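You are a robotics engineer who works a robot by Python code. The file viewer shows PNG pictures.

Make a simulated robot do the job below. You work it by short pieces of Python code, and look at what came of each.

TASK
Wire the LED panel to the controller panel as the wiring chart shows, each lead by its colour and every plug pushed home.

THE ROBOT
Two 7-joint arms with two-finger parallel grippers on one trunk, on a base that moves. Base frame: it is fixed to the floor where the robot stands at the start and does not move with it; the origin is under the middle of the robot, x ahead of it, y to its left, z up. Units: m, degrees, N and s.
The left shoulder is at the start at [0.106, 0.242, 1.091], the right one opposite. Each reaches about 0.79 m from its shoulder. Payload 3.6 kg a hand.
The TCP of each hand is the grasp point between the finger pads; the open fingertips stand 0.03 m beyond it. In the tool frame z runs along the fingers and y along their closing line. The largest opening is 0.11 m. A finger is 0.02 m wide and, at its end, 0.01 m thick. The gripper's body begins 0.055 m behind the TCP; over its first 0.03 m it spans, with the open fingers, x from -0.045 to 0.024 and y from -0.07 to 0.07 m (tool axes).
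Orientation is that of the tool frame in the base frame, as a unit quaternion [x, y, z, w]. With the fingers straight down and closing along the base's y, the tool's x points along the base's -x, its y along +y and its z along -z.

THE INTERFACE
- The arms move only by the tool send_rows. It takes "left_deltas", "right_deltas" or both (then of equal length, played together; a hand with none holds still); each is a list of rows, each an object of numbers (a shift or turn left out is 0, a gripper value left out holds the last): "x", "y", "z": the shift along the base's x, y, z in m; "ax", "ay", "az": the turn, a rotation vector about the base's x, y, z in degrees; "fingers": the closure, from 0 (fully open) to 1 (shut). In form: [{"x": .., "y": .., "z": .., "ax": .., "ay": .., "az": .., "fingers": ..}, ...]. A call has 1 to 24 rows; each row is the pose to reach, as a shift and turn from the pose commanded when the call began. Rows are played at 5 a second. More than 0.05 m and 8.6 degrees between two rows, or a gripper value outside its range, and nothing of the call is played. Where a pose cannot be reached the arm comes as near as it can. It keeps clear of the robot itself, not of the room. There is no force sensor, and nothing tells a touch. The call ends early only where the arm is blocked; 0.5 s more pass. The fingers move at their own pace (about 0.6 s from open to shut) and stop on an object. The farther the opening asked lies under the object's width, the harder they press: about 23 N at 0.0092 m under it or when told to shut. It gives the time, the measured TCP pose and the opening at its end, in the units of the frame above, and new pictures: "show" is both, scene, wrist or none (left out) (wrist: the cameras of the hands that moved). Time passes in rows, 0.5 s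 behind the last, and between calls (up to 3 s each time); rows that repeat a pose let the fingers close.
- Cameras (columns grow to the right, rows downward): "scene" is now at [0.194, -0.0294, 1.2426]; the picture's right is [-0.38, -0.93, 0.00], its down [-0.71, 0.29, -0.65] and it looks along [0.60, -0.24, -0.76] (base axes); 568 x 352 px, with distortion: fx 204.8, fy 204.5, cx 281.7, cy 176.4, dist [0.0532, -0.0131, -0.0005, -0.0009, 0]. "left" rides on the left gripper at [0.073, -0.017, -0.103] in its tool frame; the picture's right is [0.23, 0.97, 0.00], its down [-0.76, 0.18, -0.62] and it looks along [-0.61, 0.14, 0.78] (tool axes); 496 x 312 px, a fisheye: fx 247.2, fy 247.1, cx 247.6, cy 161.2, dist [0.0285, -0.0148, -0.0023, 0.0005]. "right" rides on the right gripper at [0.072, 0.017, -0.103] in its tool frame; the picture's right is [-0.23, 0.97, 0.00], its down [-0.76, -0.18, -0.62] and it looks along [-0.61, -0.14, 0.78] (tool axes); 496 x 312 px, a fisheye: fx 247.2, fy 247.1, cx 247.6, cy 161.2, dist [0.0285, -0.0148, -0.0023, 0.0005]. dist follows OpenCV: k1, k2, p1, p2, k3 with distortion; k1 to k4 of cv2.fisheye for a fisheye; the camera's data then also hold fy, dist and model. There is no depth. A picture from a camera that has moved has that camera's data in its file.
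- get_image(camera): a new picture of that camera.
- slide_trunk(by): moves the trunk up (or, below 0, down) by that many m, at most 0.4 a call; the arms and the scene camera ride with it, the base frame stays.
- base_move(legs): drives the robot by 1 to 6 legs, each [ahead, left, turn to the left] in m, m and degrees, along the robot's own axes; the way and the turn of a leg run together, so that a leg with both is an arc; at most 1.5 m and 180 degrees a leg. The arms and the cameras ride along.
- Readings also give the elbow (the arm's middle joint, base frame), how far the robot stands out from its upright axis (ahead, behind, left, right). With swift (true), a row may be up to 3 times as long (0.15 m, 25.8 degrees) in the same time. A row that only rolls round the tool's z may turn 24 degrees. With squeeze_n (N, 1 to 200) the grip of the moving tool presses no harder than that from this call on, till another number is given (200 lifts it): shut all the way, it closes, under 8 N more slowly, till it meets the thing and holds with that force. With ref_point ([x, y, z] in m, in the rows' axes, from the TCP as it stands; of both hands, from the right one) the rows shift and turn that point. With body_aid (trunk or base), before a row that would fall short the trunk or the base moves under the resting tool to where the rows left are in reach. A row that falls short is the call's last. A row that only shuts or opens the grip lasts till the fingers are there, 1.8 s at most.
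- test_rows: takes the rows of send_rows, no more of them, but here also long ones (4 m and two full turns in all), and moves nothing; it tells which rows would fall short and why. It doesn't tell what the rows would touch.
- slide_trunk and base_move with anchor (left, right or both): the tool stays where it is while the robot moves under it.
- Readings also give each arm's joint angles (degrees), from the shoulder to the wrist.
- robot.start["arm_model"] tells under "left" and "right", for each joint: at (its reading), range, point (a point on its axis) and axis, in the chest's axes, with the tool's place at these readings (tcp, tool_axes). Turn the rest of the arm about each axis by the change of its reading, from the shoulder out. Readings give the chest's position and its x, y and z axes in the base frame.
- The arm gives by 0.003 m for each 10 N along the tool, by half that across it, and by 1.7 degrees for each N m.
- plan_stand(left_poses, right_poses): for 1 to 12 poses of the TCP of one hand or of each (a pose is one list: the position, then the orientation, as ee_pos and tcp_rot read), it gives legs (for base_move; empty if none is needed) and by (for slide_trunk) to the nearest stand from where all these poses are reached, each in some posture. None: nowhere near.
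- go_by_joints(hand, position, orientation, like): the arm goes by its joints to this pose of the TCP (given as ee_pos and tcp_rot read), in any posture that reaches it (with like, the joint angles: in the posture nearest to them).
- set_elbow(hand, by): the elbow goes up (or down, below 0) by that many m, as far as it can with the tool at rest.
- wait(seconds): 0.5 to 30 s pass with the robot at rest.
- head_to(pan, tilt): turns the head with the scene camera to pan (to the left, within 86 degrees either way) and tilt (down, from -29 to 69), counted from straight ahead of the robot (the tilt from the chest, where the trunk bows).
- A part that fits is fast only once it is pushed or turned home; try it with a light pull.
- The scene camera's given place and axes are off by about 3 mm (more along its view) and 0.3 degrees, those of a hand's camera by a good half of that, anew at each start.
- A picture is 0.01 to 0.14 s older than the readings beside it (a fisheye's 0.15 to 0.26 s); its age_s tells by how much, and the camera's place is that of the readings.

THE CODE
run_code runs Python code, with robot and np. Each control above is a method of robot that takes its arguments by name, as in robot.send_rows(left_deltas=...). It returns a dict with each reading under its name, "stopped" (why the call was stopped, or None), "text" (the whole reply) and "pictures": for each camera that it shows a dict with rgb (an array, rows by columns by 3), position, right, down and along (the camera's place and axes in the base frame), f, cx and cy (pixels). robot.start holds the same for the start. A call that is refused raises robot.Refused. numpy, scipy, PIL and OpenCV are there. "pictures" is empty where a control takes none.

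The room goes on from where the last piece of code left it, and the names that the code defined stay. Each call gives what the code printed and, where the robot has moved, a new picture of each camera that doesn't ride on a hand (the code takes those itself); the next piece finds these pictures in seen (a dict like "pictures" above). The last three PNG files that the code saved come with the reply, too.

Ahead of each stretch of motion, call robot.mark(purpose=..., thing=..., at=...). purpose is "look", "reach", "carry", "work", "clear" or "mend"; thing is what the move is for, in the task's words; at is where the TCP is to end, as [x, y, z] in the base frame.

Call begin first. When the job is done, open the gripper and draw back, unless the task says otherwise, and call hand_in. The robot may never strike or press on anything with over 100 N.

Request:
begin()

```text
The code runs in /workdir/runs/start0.
t: 0.0
left_ee_pos: [0.4114, -0.0178, 1.1111]
left_tcp_rot: [0.001, 1.0, 0.0, 0.0]
left_opening: 0.1101
left_joint angles: [142.3, 9.7, -94.3, 94.0, 163.2, -109.6, 118.3]
left_elbow: [0.3508, 0.2669, 1.284]
right_ee_pos: [0.4258, -0.3795, 1.0497]
right_tcp_rot: [-0.001, 1.0, -0.001, 0.0]
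right_opening: 0.11
right_joint angles: [120.0, 74.8, -79.4, 113.6, 163.8, -146.3, 100.8]
right_elbow: [0.2077, -0.5387, 1.1266]
trunk travel left (down, up): [-0.209, 0.554]
robot x, y, heading: [0.0008, 0.0004, -0.0]
stands out: [0.478, 0.27, 0.32, 0.603]
chest position: [0.0873, -0.0001, 1.0958]
chest axes: [[0.9704, 0.0, -0.2415], [0.0, 1.0, 0.0002], [0.2415, -0.0002, 0.9704]]
head pan, tilt: [-22.2, 49.7]
at 0 s; pictures: scene
```

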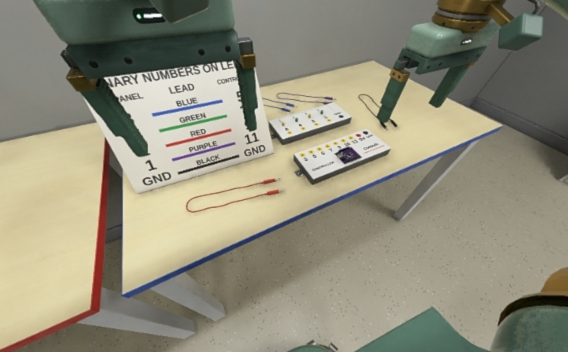

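```python
from PIL import Image
import cv2
print(robot.start.keys())
print({k:v for k,v in robot.start.items() if k not in('pictures','text')})
def save(p,name,s=2):
    im=Image.fromarray(p['rgb']); im=im.resize((im.width*s,im.height*s),Image.LANCZOS); im.save(name)
P={}
for c in ['scene','left','right']:
    r=robot.get_image(camera=c)
    p=r['pictures'][c]; P[c]=p
    print({k:v for k,v in p.items() if k!='rgb'})
    save(p,c+'.png',3)
```

```text
dict_keys(['stopped', 'text', 't', 'left_ee_pos', 'left_tcp_rot', 'left_opening', 'left_joint angles', 'left_elbow', 'right_ee_pos', 'right_tcp_rot', 'right_opening', 'right_joint angles', 'right_elbow', 'trunk travel left (down, up)', 'robot x, y, heading', 'stands out', 'chest position', 'chest axes', 'head pan, tilt', 'pictures', 'arm_model'])
{'stopped': None, 't': 0.0, 'left_ee_pos': [0.4114, -0.0178, 1.1111], 'left_tcp_rot': [0.001, 1.0, 0.0, 0.0], 'left_opening': 0.1101, 'left_joint angles': [142.3, 9.7, -94.3, 94.0, 163.2, -109.6, 118.3], 'left_elbow': [0.3508, 0.2669, 1.284], 'right_ee_pos': [0.4258, -0.3795, 1.0497], 'right_tcp_rot': [-0.001, 1.0, -0.001, 0.0], 'right_opening': 0.11, 'right_joint angles': [120.0, 74.8, -79.4, 113.6, 163.8, -146.3, 100.8], 'right_elbow': [0.2077, -0.5387, 1.1266], 'trunk travel left (down, up)': [-0.209, 0.554], 'robot x, y, heading': [0.0008, 0.0004, -0.0], 'stands out': [0.478, 0.27, 0.32, 0.603], 'chest position': [0.0873, -0.0001, 1.0958], 'chest axes': [[0.9704, 0.0, -0.2415], [0.0, 1.0, 0.0002], [0.2415, -0.0002, 0.9704]], 'head pan, tilt': [-22.2, 49.7], 'arm_model': {'left': {'at': [142.32, 9.69, -94.33, 94.01, 163.17, -109.63, 118.28], 'range': [[-66.0, 170.0], [-23.0, 147.0], [-147.0, 147.0], [2.0, 144.0], [-164.0, 164.0], [-164.0, 164.0], [-172.0, 172.0]], 'point': [[0.0193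, 0.1739, 0.0001], [0.0193, 0.2419, 0.0001], [0.0757, 0.2577, 0.0732], [0.2119, 0.2658, 0.2461], [0.2408, 0.1773, 0.272], [0.2642, -0.0171, 0.2783], [0.2775, -0.0171, 0.2249]], 'axis': [[0.0, -1.0, 0.0002], [-0.7918, 0.0002, 0.6108], [-0.6021, -0.1685, -0.7805], [0.7818, 0.0742, -0.6191], [-0.1197, 0.9923, -0.0322], [-0.8613, 0.4099, 0.3003], [-0.2422, 0.0005, 0.9702]], 'slides': [False, False, False, False, False, False, False], 'tcp': [0.3102, -0.0172, 0.094], 'tool_axes': [[-0.9702, -0.0007, -0.2422], [-0.0006, 1.0, -0.0007], [0.2422, -0.0005, -0.9702]]}, 'right': {'at': [119.97, 74.83, -79.42, 113.62, 163.83, -146.26, 100.82], 'range': [[-66.0, 170.0], [-23.0, 147.0], [-147.0, 147.0], [2.0, 144.0], [-164.0, 164.0], [-164.0, 164.0], [-172.0, 172.0]], 'point': [[0.0193, -0.1735, 0.0002], [0.0193, -0.2415, 0.0002], [0.0405, -0.3318, 0.0125], [0.1113, -0.5351, 0.0596], [0.1791, -0.5005, 0.1191], [0.2923, -0.3786, 0.2225], [0.3056, -0.3787, 0.1691]], 'axis': [[0.0, -1.0, 0.0002], [0.5, -0.0002, -0.866], [0.2266, -0.9651, 0.1311], [-0.645, -0.0479, 0.7626], [0.5778, 0.6225, 0.5278], [0.9461, 0.1628, -0.2801], [0.2416, -0.0013, -0.9704]], 'slides': [False, False, False, False, False, False, False], 'tcp': [0.3382, -0.3789, 0.0381], 'tool_axes': [[-0.9704, -0.001, -0.2416], [-0.0006, 1.0, -0.0015], [0.2416, -0.0013, -0.9704]]}}}
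{'position': array([ 0.194 , -0.0294,  1.2426]), 'right': array([-0.3781, -0.9258,  0.    ]), 'down': array([-0.707 ,  0.2887, -0.6457]), 'along': array([ 0.5977, -0.2441, -0.7636]), 'f': 204.8, 'cx': 281.7, 'cy': 176.4, 'fy': 204.5, 'dist': array([ 0.0532, -0.0131, -0.0005, -0.0009,  0.    ]), 'model': 'radial', 'age_s': 0.14}
{'position': array([ 0.3388, -0.0355,  1.2151]), 'right': array([-2.273e-01,  9.738e-01,  7.000e-04]), 'down': array([0.7619, 0.1774, 0.623 ]), 'along': array([ 0.6065,  0.1421, -0.7823]), 'f': 247.2, 'cx': 247.6, 'cy': 161.2, 'fy': 247.1, 'dist': array([ 0.0285, -0.0148, -0.0023,  0.0005]), 'model': 'fisheye', 'age_s': 0.242}
{'position': array([ 0.3526, -0.3616,  1.153 ]), 'right': array([ 2.271e-01,  9.739e-01, -7.000e-04]), 'down': array([ 0.7619, -0.1771,  0.623 ]), 'along': array([ 0.6067, -0.142 , -0.7822]), 'f': 247.2, 'cx': 247.6, 'cy': 161.2, 'fy': 247.1, 'dist': array([ 0.0285, -0.0148, -0.0023,  0.0005]), 'model': 'fisheye', 'age_s': 0.208}
at 0 s; pictures: scene.png, left.png, right.png
```

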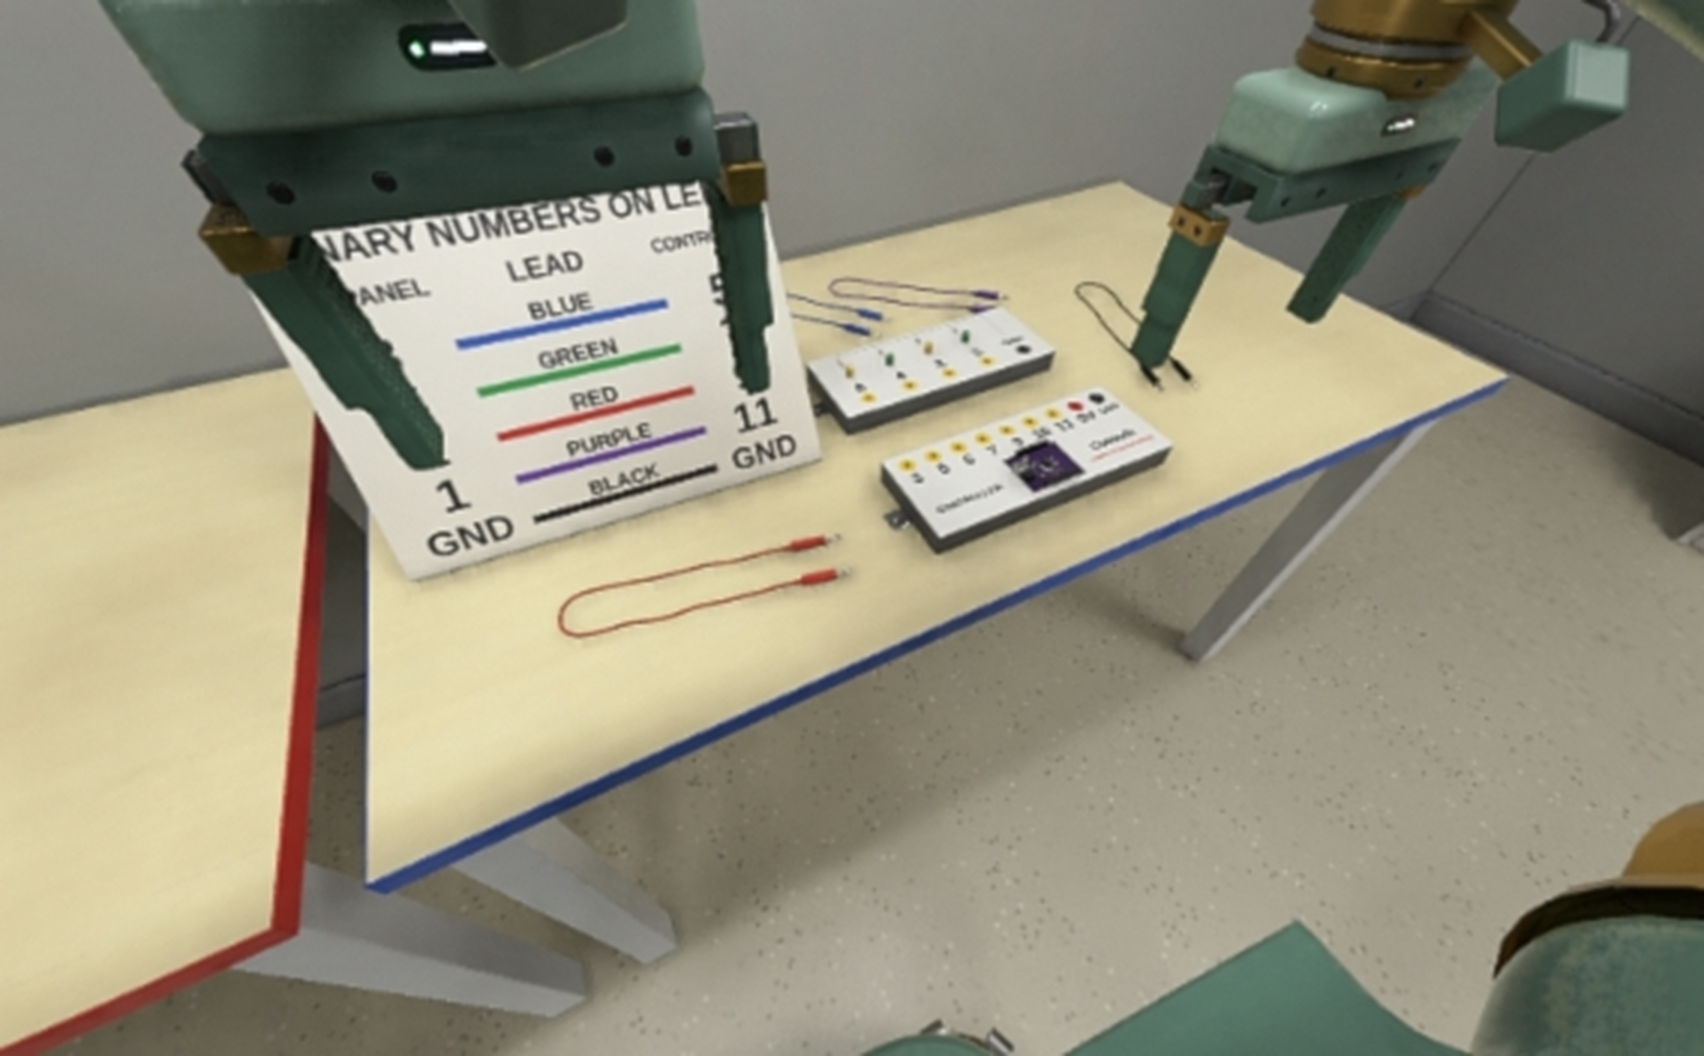

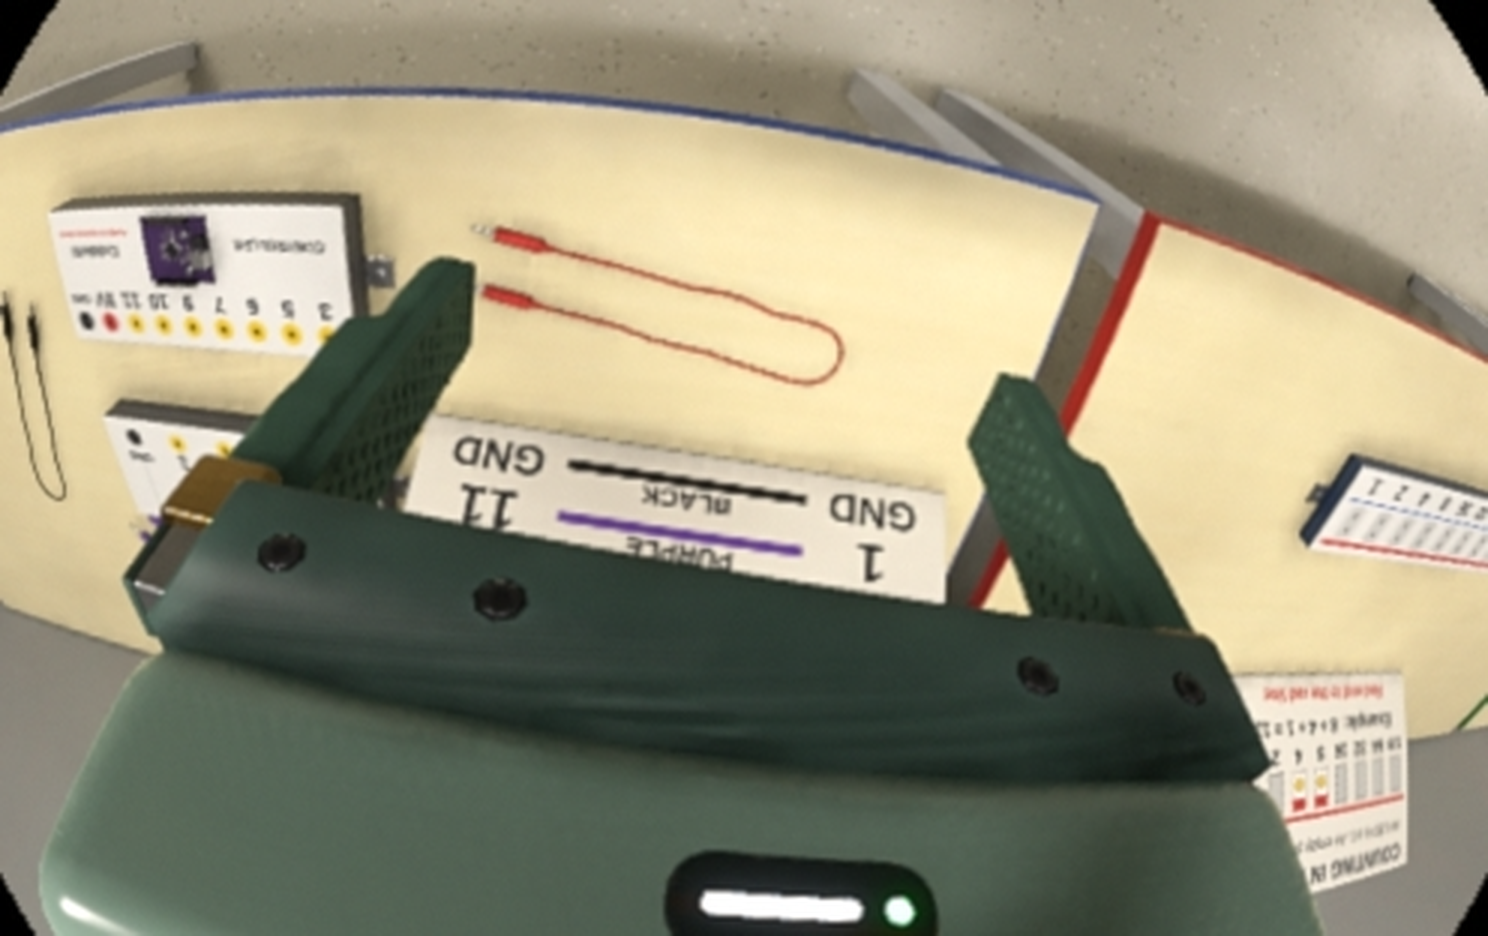

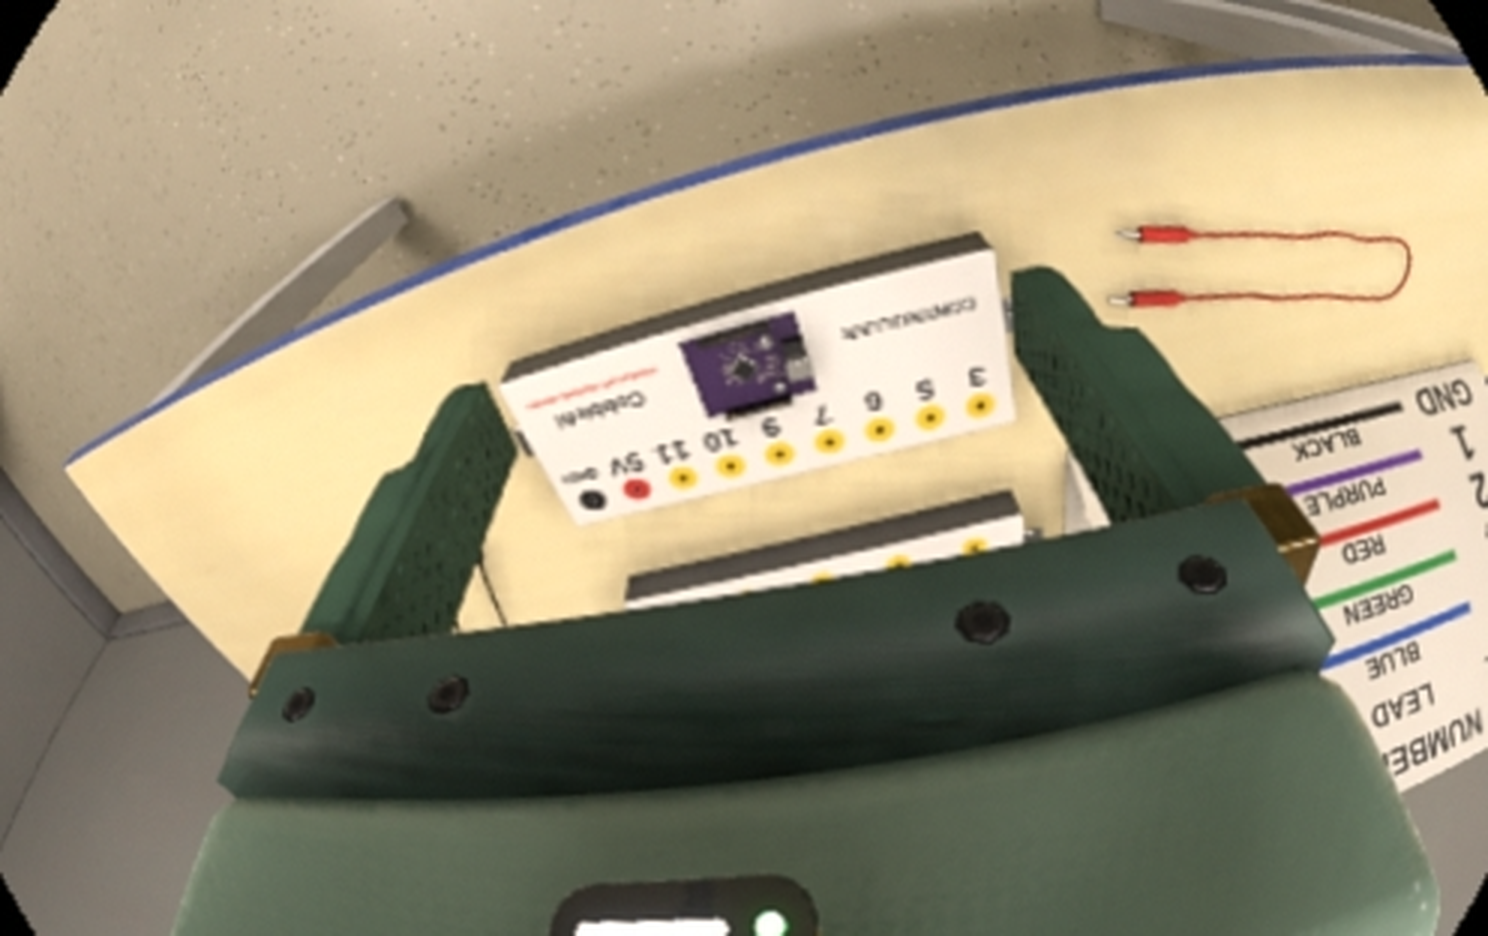

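```python
from scipy.spatial.transform import Rotation as R
from scipy.optimize import least_squares
def Kof(p): return np.array([[p['f'],0,p['cx']],[0,p.get('fy',p['f']),p['cy']],[0,0,1.]])
def Rof(p):
    M=np.array([p['right'],p['down'],p['along']],float).T
    u,s,vt=np.linalg.svd(M); return u@vt
def ray(p,uv):
    uv=np.array(uv,float).reshape(-1,1,2)
    if p['model']=='fisheye': n=cv2.fisheye.undistortPoints(uv,Kof(p),np.array(p['dist'],float)[:4])
    else: n=cv2.undistortPoints(uv,Kof(p),np.array(p['dist'],float))
    n=n.reshape(-1,2); d=np.c_[n,np.ones(len(n))]@Rof(p).T
    d/=np.linalg.norm(d,axis=1)[:,None]
    return d[0] if len(d)==1 else d
def proj(p,X):
    X=np.array(X,float).reshape(-1,3); c=(X-p['position'])@Rof(p)
    if p['model']=='fisheye':
        r=np.hypot(c[:,0],c[:,1]); th=np.arctan2(r,c[:,2]); k=p['dist']
        td=th*(1+k[0]*th**2+k[1]*th**4+k[2]*th**6+k[3]*th**8)
        s=td/np.maximum(r,1e-12)
        uv=np.c_[p['f']*c[:,0]*s+p['cx'],p['fy']*c[:,1]*s+p['cy']]
    else:
        uv=cv2.projectPoints(c.reshape(-1,1,3),np.zeros(3),np.zeros(3),Kof(p),np.array(p['dist'],float))[0].reshape(-1,2)
    return uv[0] if len(uv)==1 else uv
def onz(p,uv,z):
    d=ray(p,uv); d2=np.atleast_2d(d); o=np.array(p['position']); X=o+d2*((z-o[2])/d2[:,2])[:,None]
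    return X[0] if d.ndim==1 else X
def tri(obs):
    A=np.zeros((3,3));b=np.zeros(3)
    for p,uv in obs:
        d=ray(p,uv);M=np.eye(3)-np.outer(d,d);A+=M;b+=M@p['position']
    X=np.linalg.solve(A,b)
    return X,[np.round(proj(p,X)-uv,1) for p,uv in obs]
def s3(u,v,s=3): return ((u+.5)/s-.5,(v+.5)/s-.5)
np.set_printoptions(precision=4,suppress=True,linewidth=160)
S,L,Rr=P['scene'],P['left'],P['right']
print('3',tri([(S,s3(907,465)),(Rr,s3(980,405))]))
print('5',tri([(S,s3(933,456)),(Rr,s3(930,417)),(L,s3(291,334))]))
print('GND',tri([(S,s3(1097,398)),(Rr,s3(592,499)),(L,s3(87,321))]))
print('red1',tri([(S,s3(819,577)),(Rr,s3(1163,234)),(L,s3(520,240))]))
print('red2',tri([(S,s3(808,544)),(Rr,s3(1155,299)),(L,s3(508,297))]))
print('corner',tri([(S,s3(1507,379)),(Rr,s3(68,464))]))
print('corner2',tri([(S,s3(368,884)),(L,s3(1097,206))]))
print('ledGND',tri([(S,s3(1023,349)),(L,s3(134,437))]))
```

```text
3 (array([ 0.6162, -0.2737,  0.7789]), [array([0.2, 0.3]), array([0.3, 0.6])])
5 (array([ 0.6143, -0.3061,  0.7829]), [array([0.8, 0.2]), array([ 0.4, -0. ]), array([0.6, 0.8])])
GND (array([ 0.6299, -0.5286,  0.7824]), [array([0.1, 0.4]), array([0.3, 0.2]), array([-0.2,  0.3])])
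red1 (array([ 0.5298, -0.141 ,  0.7538]), [array([1., 0.]), array([ 0.2, -0.2]), array([1. , 0.8])])
red2 (array([ 0.5732, -0.1454,  0.7544]), [array([ 1. , -0.2]), array([ 0.1, -0.5]), array([1.1, 0.8])])
corner (array([ 0.497 , -1.0496,  0.749 ]), [array([-1.2,  0.1]), array([-0.9, -0.1])])
corner2 (array([0.4126, 0.2405, 0.7362]), [array([ 2.9, -0.5]), array([1.9, 1.1])])
ledGND (array([ 0.7269, -0.4827,  0.8026]), [array([-0.1,  0.1]), array([-0.2,  0.1])])
at 0 s; pictures: none, as the robot has not moved
```

```python
def topdown(p,z,x0,x1,y0,y1,res=0.001,grid=0.05):
    # image: up = +x, left=+y
    xs=np.arange(x1,x0,-res); ys=np.arange(y1,y0,-res)
    XX,YY=np.meshgrid(xs,ys,indexing='ij')
    X=np.c_[XX.ravel(),YY.ravel(),np.full(XX.size,z)]
    c=(X-p['position'])@Rof(p)
    if p['model']=='fisheye': uv=proj(p,X)
    else:
        x=c[:,0]/c[:,2];y=c[:,1]/c[:,2];k=p['dist'];r2=x*x+y*y
        f=1+k[0]*r2+k[1]*r2**2+k[4]*r2**3
        uv=np.c_[p['f']*(x*f+2*k[2]*x*y+k[3]*(r2+2*x*x))+p['cx'],p['fy']*(y*f+k[2]*(r2+2*y*y)+2*k[3]*x*y)+p['cy']]
        uv[(c[:,2]<=0)|(r2>3.5)]=-10
    im=cv2.remap(p['rgb'],uv[:,0].reshape(XX.shape).astype('f4'),uv[:,1].reshape(XX.shape).astype('f4'),cv2.INTER_CUBIC)
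    im=np.ascontiguousarray(im)
    if grid:
        for x in np.arange(np.ceil(x0/grid)*grid,x1,grid):
            r=int(round((x1-x)/res)); cv2.line(im,(0,r),(12,r),(255,0,0),1); cv2.putText(im,'%.3f'%x,(14,r+4),0,0.4,(255,0,0),1)
            for y in np.arange(np.ceil(y0/grid)*grid,y1,grid):
                cc=int(round((y1-y)/res)); cv2.drawMarker(im,(cc,r),(0,120,255),cv2.MARKER_CROSS,5,1)
        for y in np.arange(np.ceil(y0/grid)*grid,y1,grid):
            cc=int(round((y1-y)/res)); cv2.line(im,(cc,0),(cc,12),(255,0,0),1); cv2.putText(im,'%.3f'%y,(cc-20,24),0,0.35,(255,0,0),1)
    return im
Image.fromarray(topdown(S,0.753,0.35,1.15,-1.1,0.4,0.001,0.1)).save('a.png')
Image.fromarray(topdown(L,0.753,0.35,1.25,-0.8,1.0,0.0012,0.1)).save('b.png')
```

```text
at 0 s; pictures: a.png, b.png
```

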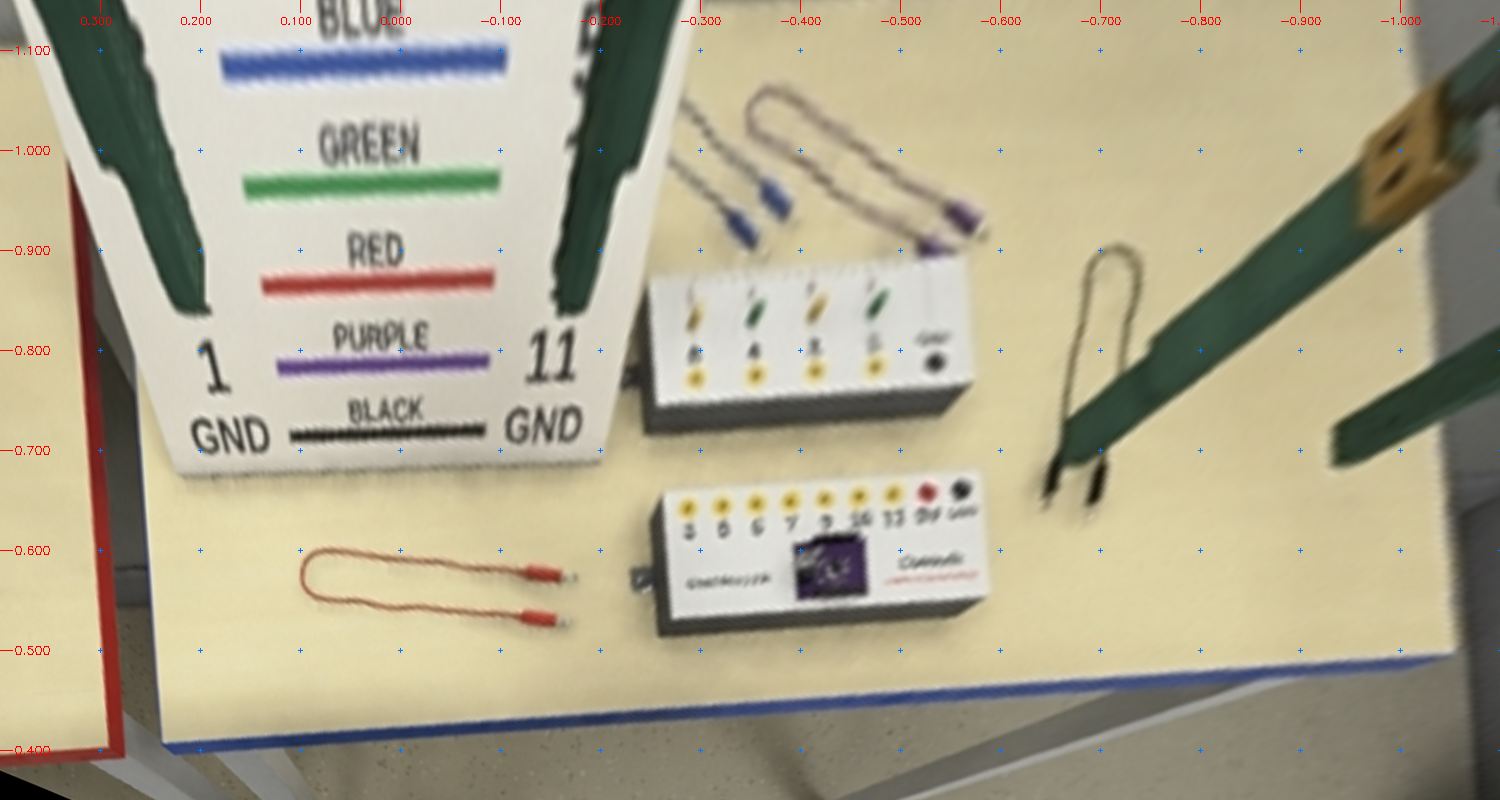

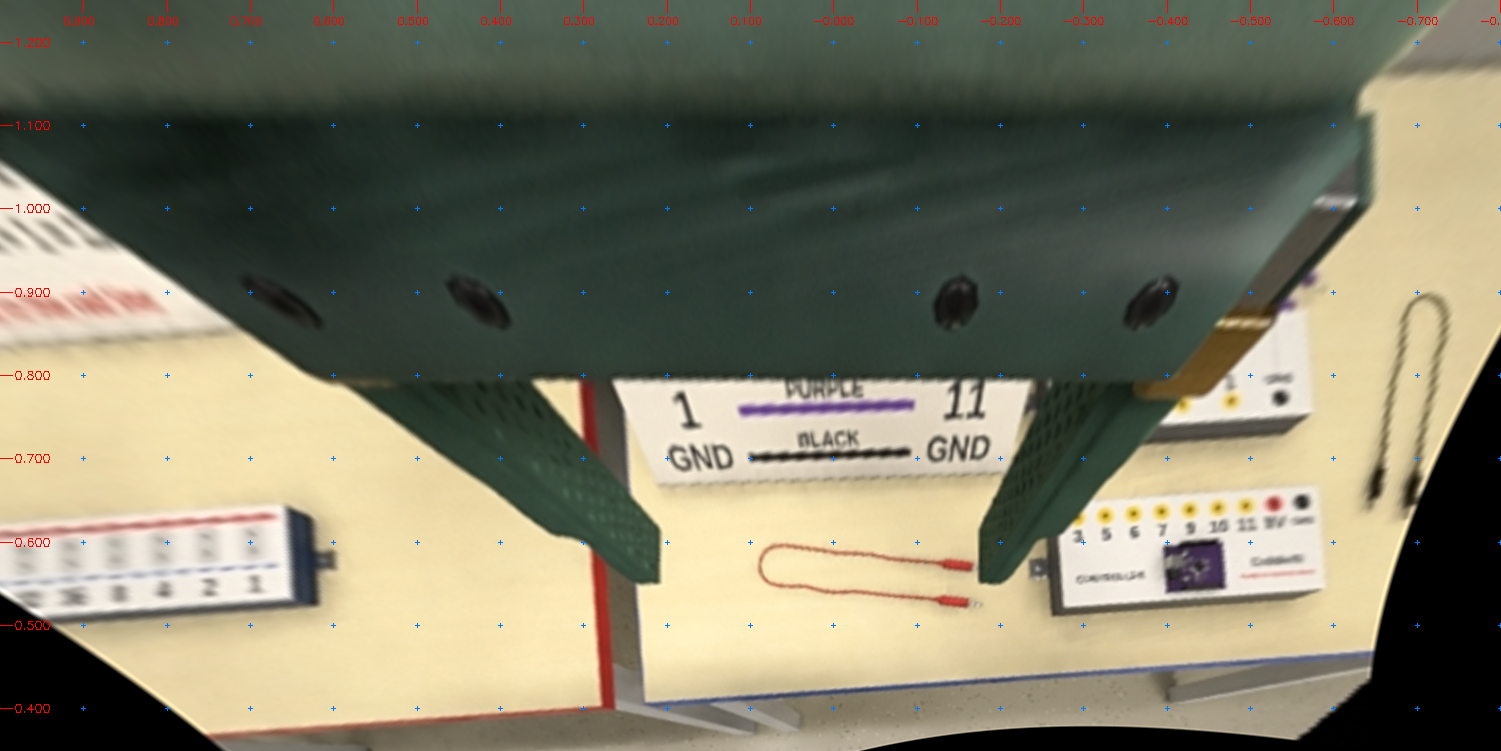

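```python
robot.mark(purpose="look",thing="green lead",at=[0.4114,-0.0178,1.1111])
r=robot.head_to(pan=48,tilt=35)
S2=r['pictures']['scene']; save(S2,'a.png',3)
print(r['text'])
```

```text
t: 1.8
left_ee_pos: [0.4116, -0.0179, 1.1111]
left_tcp_rot: [0.001, 1.0, 0.0, 0.0]
left_opening: 0.1101
left_joint angles: [142.3, 9.7, -94.4, 93.9, 163.2, -109.7, 118.2]
left_elbow: [0.3502, 0.2654, 1.2819]
right_ee_pos: [0.4261, -0.3796, 1.0496]
right_tcp_rot: [-0.001, 1.0, 0.0, -0.001]
right_opening: 0.11
right_joint angles: [119.9, 74.8, -79.4, 113.5, 163.8, -146.3, 100.8]
right_elbow: [0.2077, -0.5387, 1.1266]
trunk travel left (down, up): [-0.209, 0.554]
robot x, y, heading: [0.0008, 0.0004, -0.0]
stands out: [0.479, 0.27, 0.319, 0.603]
chest position: [0.0873, -0.0001, 1.0958]
chest axes: [[0.9704, 0.0, -0.2415], [0.0, 1.0, 0.0002], [0.2415, -0.0002, 0.9704]]
head pan, tilt: [47.9, 35.0]
at 2 s; pictures: scene, a.png
```

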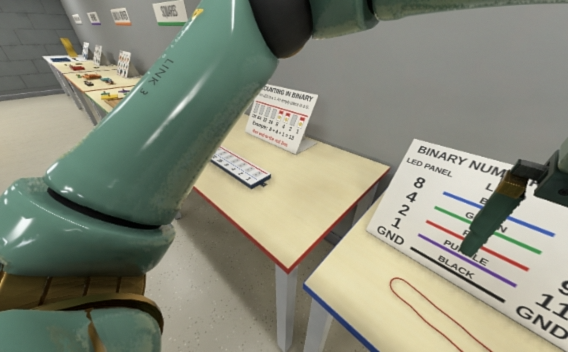

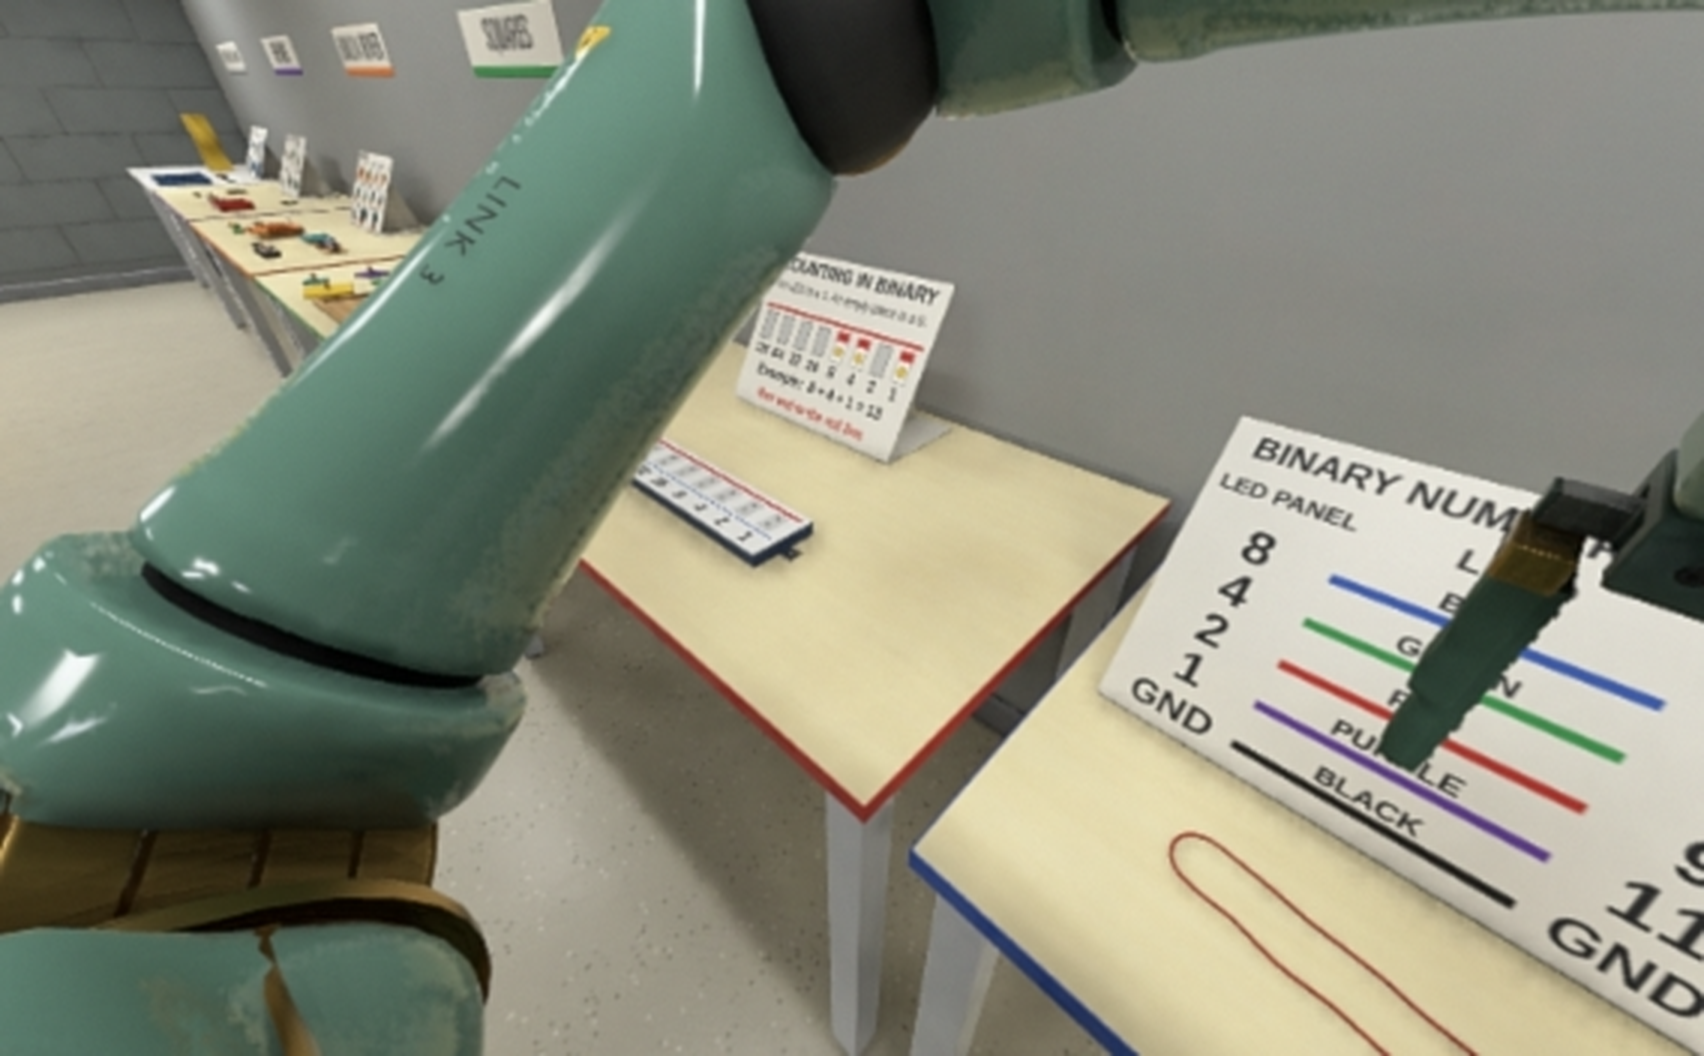

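```python
bl=onz(S2,s3(1100,690),0.75); print('chart BL',bl, onz(S,s3(412,580),0.75),'BR',onz(S,s3(820,459),0.75))
th=np.radians(3.86); ex=np.array([np.cos(th),np.sin(th),0]); ey=np.array([-np.sin(th),np.cos(th),0])
d=ray(S2,s3(1243,417)); o=S2['position']; t=((bl-o)@ey)/(d@ey); print('chart TL',o+t*d)
print('table far right',onz(S,s3(1122,181),0.75),'near',onz(S,s3(1507,379),0.75),onz(S,s3(368,884),0.75))
for z in (0.2,0.25,0.3,0.35): print('base corner',onz(S,s3(1297,922),z))
print('leg foot',onz(S,s3(1195,660),0),onz(S,s3(585,995),0),onz(S,s3(672,945),0))
AM=robot.start['arm_model']
def chest(r): return np.array(r['chest position']),np.array(r['chest axes']).T
def fk(hand,q,cp,cR,full=False):
    m=AM[hand]; Rm=np.eye(3); t=np.zeros(3); pts=[];axs=[]
    for i in range(7):
        a=np.array(m['axis'][i]);a/=np.linalg.norm(a); p=np.array(m['point'][i])
        pts.append(cp+cR@(Rm@p+t)); axs.append(cR@Rm@a)
        Ri=R.from_rotvec(a*np.radians(q[i]-m['at'][i])).as_matrix()
        t=t+Rm@(p-Ri@p); Rm=Rm@Ri
    pos=cp+cR@(Rm@np.array(m['tcp'])+t); Rt=cR@Rm@np.array(m['tool_axes']).T
    return (pos,Rt,np.array(pts),np.array(axs)) if full else (pos,Rt)
cp,cR=chest(robot.start)
for h in('left','right'):
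    o=fk(h,robot.start[h+'_joint angles'],cp,cR,True); print(o[0],o[1],o[2],sep='\n')
def toolR(pin_az,tilt,camup=True):
    # pick pose: pin horizontal along azimuth, tool tilted 'tilt' from vertical toward the pin
    h=np.array([np.cos(np.radians(pin_az)),np.sin(np.radians(pin_az)),0]); t=np.radians(tilt)
    z=np.sin(t)*h+np.cos(t)*np.array([0,0,-1.]); x=np.cos(t)*h+np.sin(t)*np.array([0,0,1.])
    if not camup: x=-x
    return np.array([x,np.cross(z,x),z]).T
def pose(p,Rm): return [float(v) for v in p]+[float(v) for v in R.from_matrix(Rm).as_quat()]
for nm,p,az in [('blue',(0.93,-0.345,0.775),-140),('purple',(0.93,-0.56,0.775),-125),('black',(0.68,-0.67,0.775),175),('red',(0.55,-0.13,0.775),-95)]:
    for h in ('left','right'):
        try:
            r=robot.plan_stand(**{h+'_poses':[pose(p,toolR(az,45))]}); print(nm,h,r['text'])
        except Exception as e: print(nm,h,e)
```

```text
chart BL [0.6743 0.212  0.75  ] [0.6789 0.2229 0.75  ] BR [ 0.6916 -0.1998  0.75  ]
chart TL [0.8429 0.2233 1.0051]
table far right [ 1.1981 -1.0172  0.75  ] near [ 0.4953 -1.0523  0.75  ] [0.408  0.2384 0.75  ]
base corner [ 0.0978 -0.678   0.2   ]
base corner [ 0.1024 -0.6469  0.25  ]
base corner [ 0.1071 -0.6158  0.3   ]
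base corner [ 0.1117 -0.5847  0.35  ]
leg foot [ 0.5246 -1.0001  0.    ] [0.4285 0.3209 0.    ] [0.4395 0.182  0.    ]
[ 0.4109 -0.0175  1.1122]
[[-1.     -0.0013 -0.0003]
 [-0.0012  1.     -0.0014]
 [ 0.0003 -0.0014 -1.    ]]
[[ 0.1061  0.1738  1.0913]
 [ 0.1061  0.2418  1.0913]
 [ 0.1785  0.2576  1.1486]
 [ 0.3524  0.2657  1.2834]
 [ 0.3867  0.1772  1.3016]
 [ 0.4109 -0.0172  1.3021]
 [ 0.4109 -0.0172  1.2471]]
[ 0.4249 -0.3791  1.0513]
[[-1.     -0.0017  0.0014]
 [-0.0017  1.     -0.002 ]
 [-0.0014 -0.002  -1.    ]]
[[ 0.1061 -0.1736  1.0913]
 [ 0.1061 -0.2416  1.0913]
 [ 0.1297 -0.3319  1.0981]
 [ 0.2098 -0.5352  1.1268]
 [ 0.2899 -0.5006  1.1682]
 [ 0.4247 -0.3787  1.2414]
 [ 0.4248 -0.3788  1.1863]]
blue left legs: [[0.3, -0.225, 0.0], [0.0, 0.0, -60.0]]
by: 0.0
blue right legs: [[0.3, -0.225, 0.0], [0.0, 0.0, 60.0]]
by: 0.0
purple left legs: [[0.3, -0.45, 0.0], [0.0, 0.0, -60.0]]
by: 0.0
purple right legs: [[0.3, -0.375, 0.0], [0.0, 0.0, 60.0]]
by: 0.0
black left legs: [[0.375, -0.675, 0.0]]
by: 0.0
black right legs: [[0.3, -0.3, 0.0]]
by: 0.0
red left legs: []
by: -0.1
red right legs: []
by: -0.1
at 2 s; pictures: scene
```

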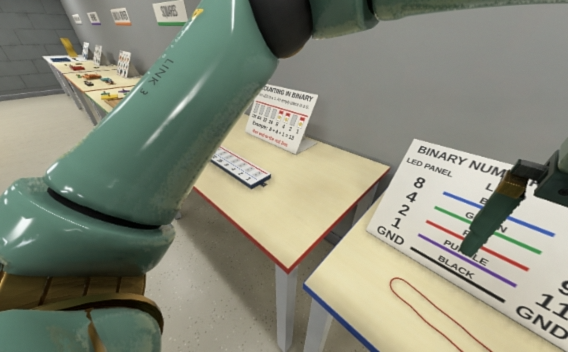

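```python
print(S2['along'],S2['position'])
robot.mark(purpose="look",thing="panels and table edge",at=[0.4114,-0.0178,1.1111])
r=robot.head_to(pan=0,tilt=66)
S3=r['pictures']['scene']; save(S3,'a.png',3)
print(S3['along'],S3['position'],r['head pan, tilt'])
```

```text
[ 0.5484  0.6082 -0.5739] [0.1815 0.0651 1.264 ]
[ 0.4074 -0.0004 -0.9132] [ 0.182  -0.0003  1.2231] [-0.1, 65.9]
at 3 s; pictures: scene, a.png
```

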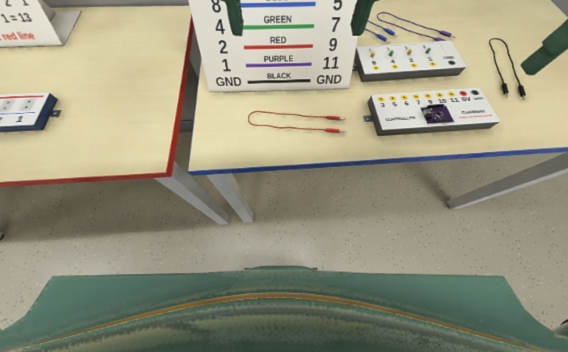

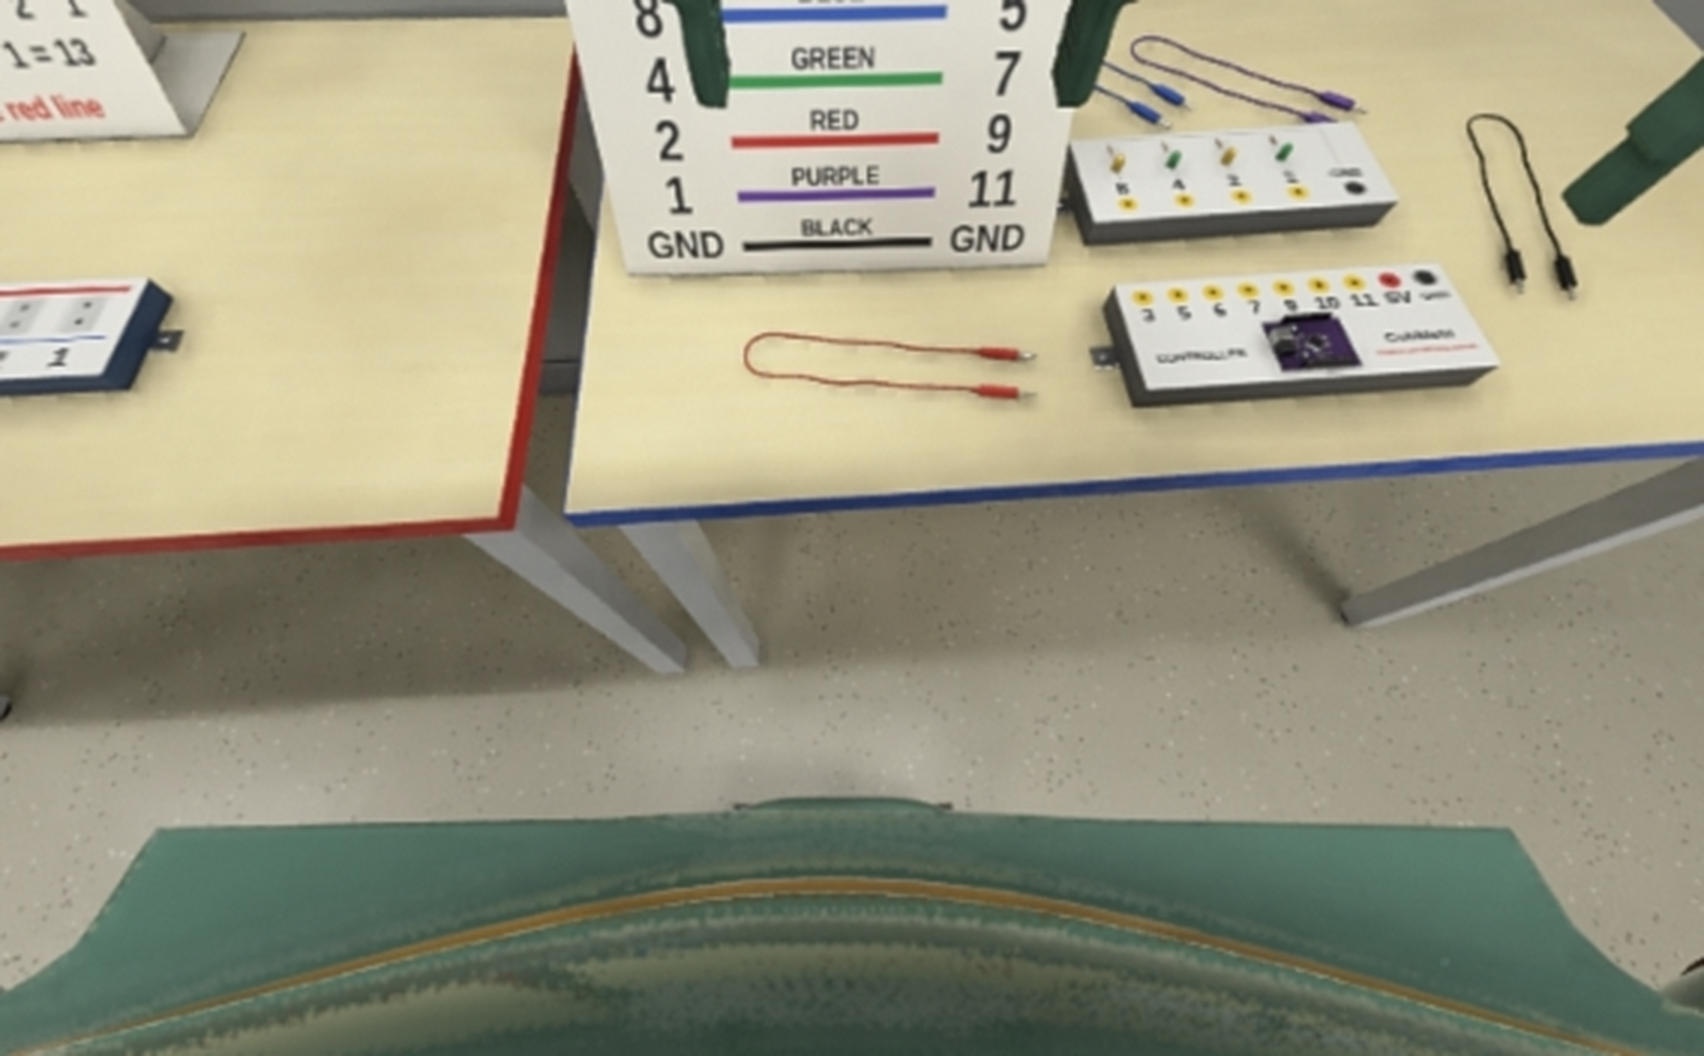

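```python
for nm,uv in [('blueA rear',(1128,105)),('blueA front',(1160,120)),('blueB rear',(1153,88)),('blueB front',(1184,102)),('purB rear',(1318,94)),('purB front',(1355,105)),('purA',(1318,118)),('blkA rear',(1511,250)),('blkA front',(1518,280)),('blkB rear',(1560,255)),('blkB front',(1569,285)),('redA rear',(978,352)),('redA front',(1020,355)),('redB rear',(976,391)),('redB front',(1019,394))]:
    print(nm,onz(S3,s3(*uv),0.756))
for nm,uv in [('L8',(1127,204)),('L4',(1184,200)),('L2',(1241,196)),('L1',(1298,192)),('LG',(1355,188)),('C5',(1177,295)),('C7',(1248,290)),('C9',(1283,287)),('C11',(1354,282)),('CG',(1424,277))]:
    print(nm,onz(S3,s3(*uv),0.782))
AX={h:np.array([np.array(a)/np.linalg.norm(a) for a in AM[h]['axis']]) for h in('left','right')}
PT={h:np.array(AM[h]['point']) for h in AX}
def rodr(a,t):
    K=np.array([[0,-a[2],a[1]],[a[2],0,-a[0]],[-a[1],a[0],0]]); return np.eye(3)+np.sin(t)*K+(1-np.cos(t))*K@K
def fk(hand,q,cp,cR,full=False):
    m=AM[hand]; Rm=cR.copy(); t=cp.copy(); pts=np.zeros((7,3));axs=np.zeros((7,3))
    for i in range(7):
        a=AX[hand][i]; p=PT[hand][i]
        pts[i]=Rm@p+t; axs[i]=Rm@a
        Ri=rodr(a,np.radians(q[i]-m['at'][i]))
        t=t+Rm@(p-Ri@p); Rm=Rm@Ri
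    pos=Rm@np.array(m['tcp'])+t; Rt=Rm@np.array(m['tool_axes']).T
    return (pos,Rt,pts,axs) if full else (pos,Rt)
def ik(hand,p,Rt,cp,cR,q0,it=60,marg=3,null=0.0):
    rg=np.array(AM[hand]['range']); lo=rg[:,0]+marg; hi=rg[:,1]-marg; q=np.clip(np.array(q0,float),lo,hi)
    for k in range(it):
        pos,Rc,pts,axs=fk(hand,q,cp,cR,True)
        e=np.r_[p-pos,0.2*cv2.Rodrigues(Rt@Rc.T)[0].ravel()]
        if np.linalg.norm(e)<3e-4 and k>0: break
        J=np.vstack([np.cross(axs,pos-pts).T,0.2*axs.T])
        free=np.ones(7,bool)
        for _ in range(3):
            Jf=J*free
            dq=Jf.T@np.linalg.solve(Jf@Jf.T+(1e-4+0.05*e@e)*np.eye(6),e)
            if null and k<it-10:
                g=-((q-rg.mean(1))/(0.5*(rg[:,1]-rg[:,0])))**5*null*free
                dq+=g-Jf.T@np.linalg.solve(Jf@Jf.T+1e-6*np.eye(6),Jf@g)
            bad=((q<=lo+1e-6)&(dq<0))|((q>=hi-1e-6)&(dq>0))
            if not (bad&free).any(): break
            free&=~bad
        dq=np.degrees(dq); mx=np.abs(dq).max()
        if mx>25: dq*=25/mx
        q=np.clip(q+dq,lo,hi)
    return q,np.linalg.norm(e)
rng=np.random.default_rng(0)
def iks(hand,p,Rt,cp,cR,n=20):
    rg=np.array(AM[hand]['range']); out=[];best=9
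    for i in range(n):
        q,e=ik(hand,np.array(p),Rt,cp,cR,rng.uniform(rg[:,0],rg[:,1]),it=50); best=min(best,e)
        if e<1e-3: out.append(q)
    return out,best
def standat(x,y,h,cp0=cp,cR0=cR):
    Rz=R.from_euler('z',h,degrees=True).as_matrix(); return np.array([x,y,0])+Rz@cp0,Rz@cR0
import time;t0=time.time()
for by in(-0.3,-0.42,-0.55):
  c1,c2=standat(0.22,by,3.86)
  for nm,p,az in [('blue',(0.935,-0.345,0.772),-140),('purple',(0.935,-0.54,0.772),-120),('black',(0.70,-0.67,0.772),175),('red',(0.55,-0.125,0.772),-95)]:
    for h in('left','right'):
        for up in(True,False):
            o,b=iks(h,p,toolR(az,45,up),c1,c2,8); print(by,nm,h,up,len(o),round(b,3),o[0].round(0) if o else '')
print(time.time()-t0)
```

```text
blueA rear [ 0.9288 -0.3275  0.756 ]
blueA front [ 0.9016 -0.3589  0.756 ]
blueB rear [ 0.958  -0.3615  0.756 ]
blueB front [ 0.9318 -0.3919  0.756 ]
purB rear [ 0.94   -0.5452  0.756 ]
purB front [ 0.9191 -0.5802  0.756 ]
purA [ 0.8984 -0.5333  0.756 ]
blkA rear [ 0.693  -0.6592  0.756 ]
blkA front [ 0.6537 -0.6496  0.756 ]
blkB rear [ 0.6852 -0.7025  0.756 ]
blkB front [ 0.6464 -0.6936  0.756 ]
redA rear [ 0.5757 -0.126   0.756 ]
redA front [ 0.5717 -0.1652  0.756 ]
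redB rear [ 0.5308 -0.1204  0.756 ]
redB front [ 0.5272 -0.1594  0.756 ]
L8 [ 0.7365 -0.2826  0.782 ]
L4 [ 0.7405 -0.3394  0.782 ]
L2 [ 0.7443 -0.3961  0.782 ]
L1 [ 0.7481 -0.4525  0.782 ]
LG [ 0.7518 -0.5087  0.782 ]
C5 [ 0.6171 -0.3075  0.782 ]
C7 [ 0.6216 -0.3727  0.782 ]
C9 [ 0.6244 -0.4048  0.782 ]
C11 [ 0.6288 -0.4694  0.782 ]
CG [ 0.6332 -0.5329  0.782 ]
-0.3 blue left True 0 0.137 
-0.3 blue left False 0 0.129 
-0.3 blue right True 0 0.132 
-0.3 blue right False 0 0.133 
-0.3 purple left True 0 0.158 
-0.3 purple left False 0 0.158 
-0.3 purple right True 0 0.072 
-0.3 purple right False 0 0.075 
-0.3 black left True 0 0.219 
-0.3 black left False 0 0.22 
-0.3 black right True 3 0.0 [ 86. -10.  96.  61.  20. 135.  84.]
-0.3 black right False 5 0.0 [  93.   48. -109.   62.  161. -132. -111.]
-0.3 red left True 2 0.0 [  85.   67. -109.  128.  -89.   38.  -68.]
-0.3 red left False 4 0.0 [  93.   65. -119.  127.  112.  -34.  -52.]
-0.3 red right True 0 0.083 
-0.3 red right False 0 0.083 
-0.42 blue left True 0 0.114 
-0.42 blue left False 0 0.114 
-0.42 blue right True 0 0.168 
-0.42 blue right False 0 0.168 
-0.42 purple left True 0 0.124 
-0.42 purple left False 0 0.121 
-0.42 purple right True 0 0.093 
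-0.42 purple right False 0 0.099 
-0.42 black left True 0 0.14 
-0.42 black left False 0 0.137 
-0.42 black right True 3 0.0 [  84.   40.  -92.   70. -122.  136.  169.]
-0.42 black right False 1 0.0 [  82.   40.  -88.   70.  160. -139.  -87.]
-0.42 red left True 1 0.0 [  11.   74.  -24.  118.  -91.   73. -103.]
-0.42 red left False 7 0.0 [ 46.  82. -65. 118. -78.  60.  76.]
-0.42 red right True 0 0.177 
-0.42 red right False 0 0.175 
-0.55 blue left True 0 0.117 
-0.55 blue left False 0 0.113 
-0.55 blue right True 0 0.217 
-0.55 blue right False 0 0.217 
-0.55 purple left True 0 0.095 
-0.55 purple left False 0 0.094 
-0.55 purple right True 0 0.126 
-0.55 purple right False 0 0.134 
-0.55 black left True 0 0.066 
-0.55 black left False 0 0.062 
-0.55 black right True 0 0.004 
-0.55 black right False 0 0.03 
-0.55 red left True 6 0.0 [  92.   -0.  113.   97.  -33. -145.   36.]
-0.55 red left False 7 0.0 [121.  23. 144.  97.  31.  88. -36.]
-0.55 red right True 0 0.278 
-0.55 red right False 0 0.278 
17.96686029434204
at 3 s; pictures: none, as the robot has not moved
```

```python
Rd=toolR(180,0)
for x in (0.8,0.9,1.0,1.05,1.1,1.2,1.3,1.5):
    try:
        r=robot.plan_stand(left_poses=[pose((x,-0.2,0.85),Rd)],right_poses=[pose((x,-0.65,0.85),Rd)]); print(x,r['text'].replace('\n',' '))
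    except Exception as e: print(x,e)
for x in (0.9,1.0,1.1,1.2,1.3,1.5):
    try:
        r=robot.plan_stand(right_poses=[pose((x,-0.45,0.85),Rd)]); print(x,r['text'].replace('\n',' '))
    except Exception as e: print(x,e)
```

```text
0.8 legs: [[0.3, -0.225, 0.0]] by: 0.0
0.9 legs: [[0.375, -0.3, 0.0]] by: 0.0
1.0 legs: [[0.375, -0.375, 0.0]] by: 0.0
1.05 legs: [[0.375, -0.45, 0.0]] by: 0.0
1.1 legs: None by: None
1.2 legs: None by: None
1.3 legs: None by: None
1.5 legs: None by: None
0.9 legs: [[0.3, -0.075, 0.0], [0.0, 0.0, 15.0]] by: 0.0
1.0 legs: [[0.375, -0.375, 0.0], [0.0, 0.0, 15.0]] by: 0.0
1.1 legs: [[0.375, -0.6, 0.0], [0.0, 0.0, 90.0]] by: 0.0
1.2 legs: None by: None
1.3 legs: None by: None
1.5 legs: None by: None
at 3 s; pictures: scene
```

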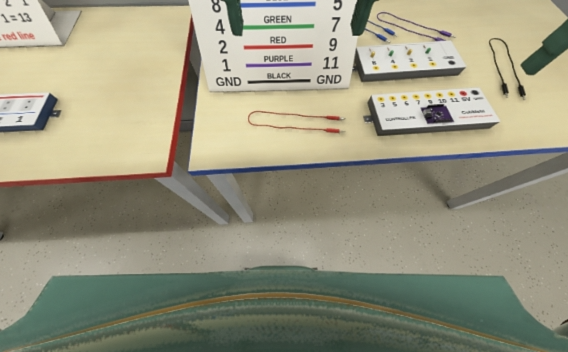

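```python
robot.mark(purpose="reach",thing="the leads and panels (stand in front of them)",at=[0.69,-0.83,1.05])
r=robot.base_move(legs=[[0.27,-0.45,0]])
print(r['text'])
S4=r['pictures']['scene']; save(S4,'a.png',3)
L4=robot.get_image(camera='left')['pictures']['left']; save(L4,'b.png',3)
R4=robot.get_image(camera='right')['pictures']['right']; save(R4,'c.png',3)
```

```text
t: 7.5
left_ee_pos: [0.6842, -0.4701, 1.1113]
left_tcp_rot: [-0.004, 1.0, 0.0, 0.0]
left_opening: 0.1101
left_joint angles: [142.3, 9.6, -94.4, 93.9, 163.2, -109.7, 118.2]
left_elbow: [0.6214, -0.1872, 1.2829]
right_ee_pos: [0.6984, -0.8314, 1.0505]
right_tcp_rot: [-0.004, 1.0, -0.001, -0.001]
right_opening: 0.11
right_joint angles: [120.0, 74.8, -79.5, 113.6, 163.9, -146.3, 100.8]
right_elbow: [0.4833, -0.9859, 1.1279]
trunk travel left (down, up): [-0.209, 0.554]
robot x, y, heading: [0.2714, -0.452, 0.1]
stands out: [0.478, 0.287, 0.32, 0.603]
chest position: [0.3576, -0.4549, 1.0954]
chest axes: [[0.9704, 0.0072, -0.2413], [-0.0074, 1.0, -0.0002], [0.2413, 0.002, 0.9704]]
head pan, tilt: [-0.1, 65.9]
at 8 s; pictures: scene, a.png, b.png, c.png
```

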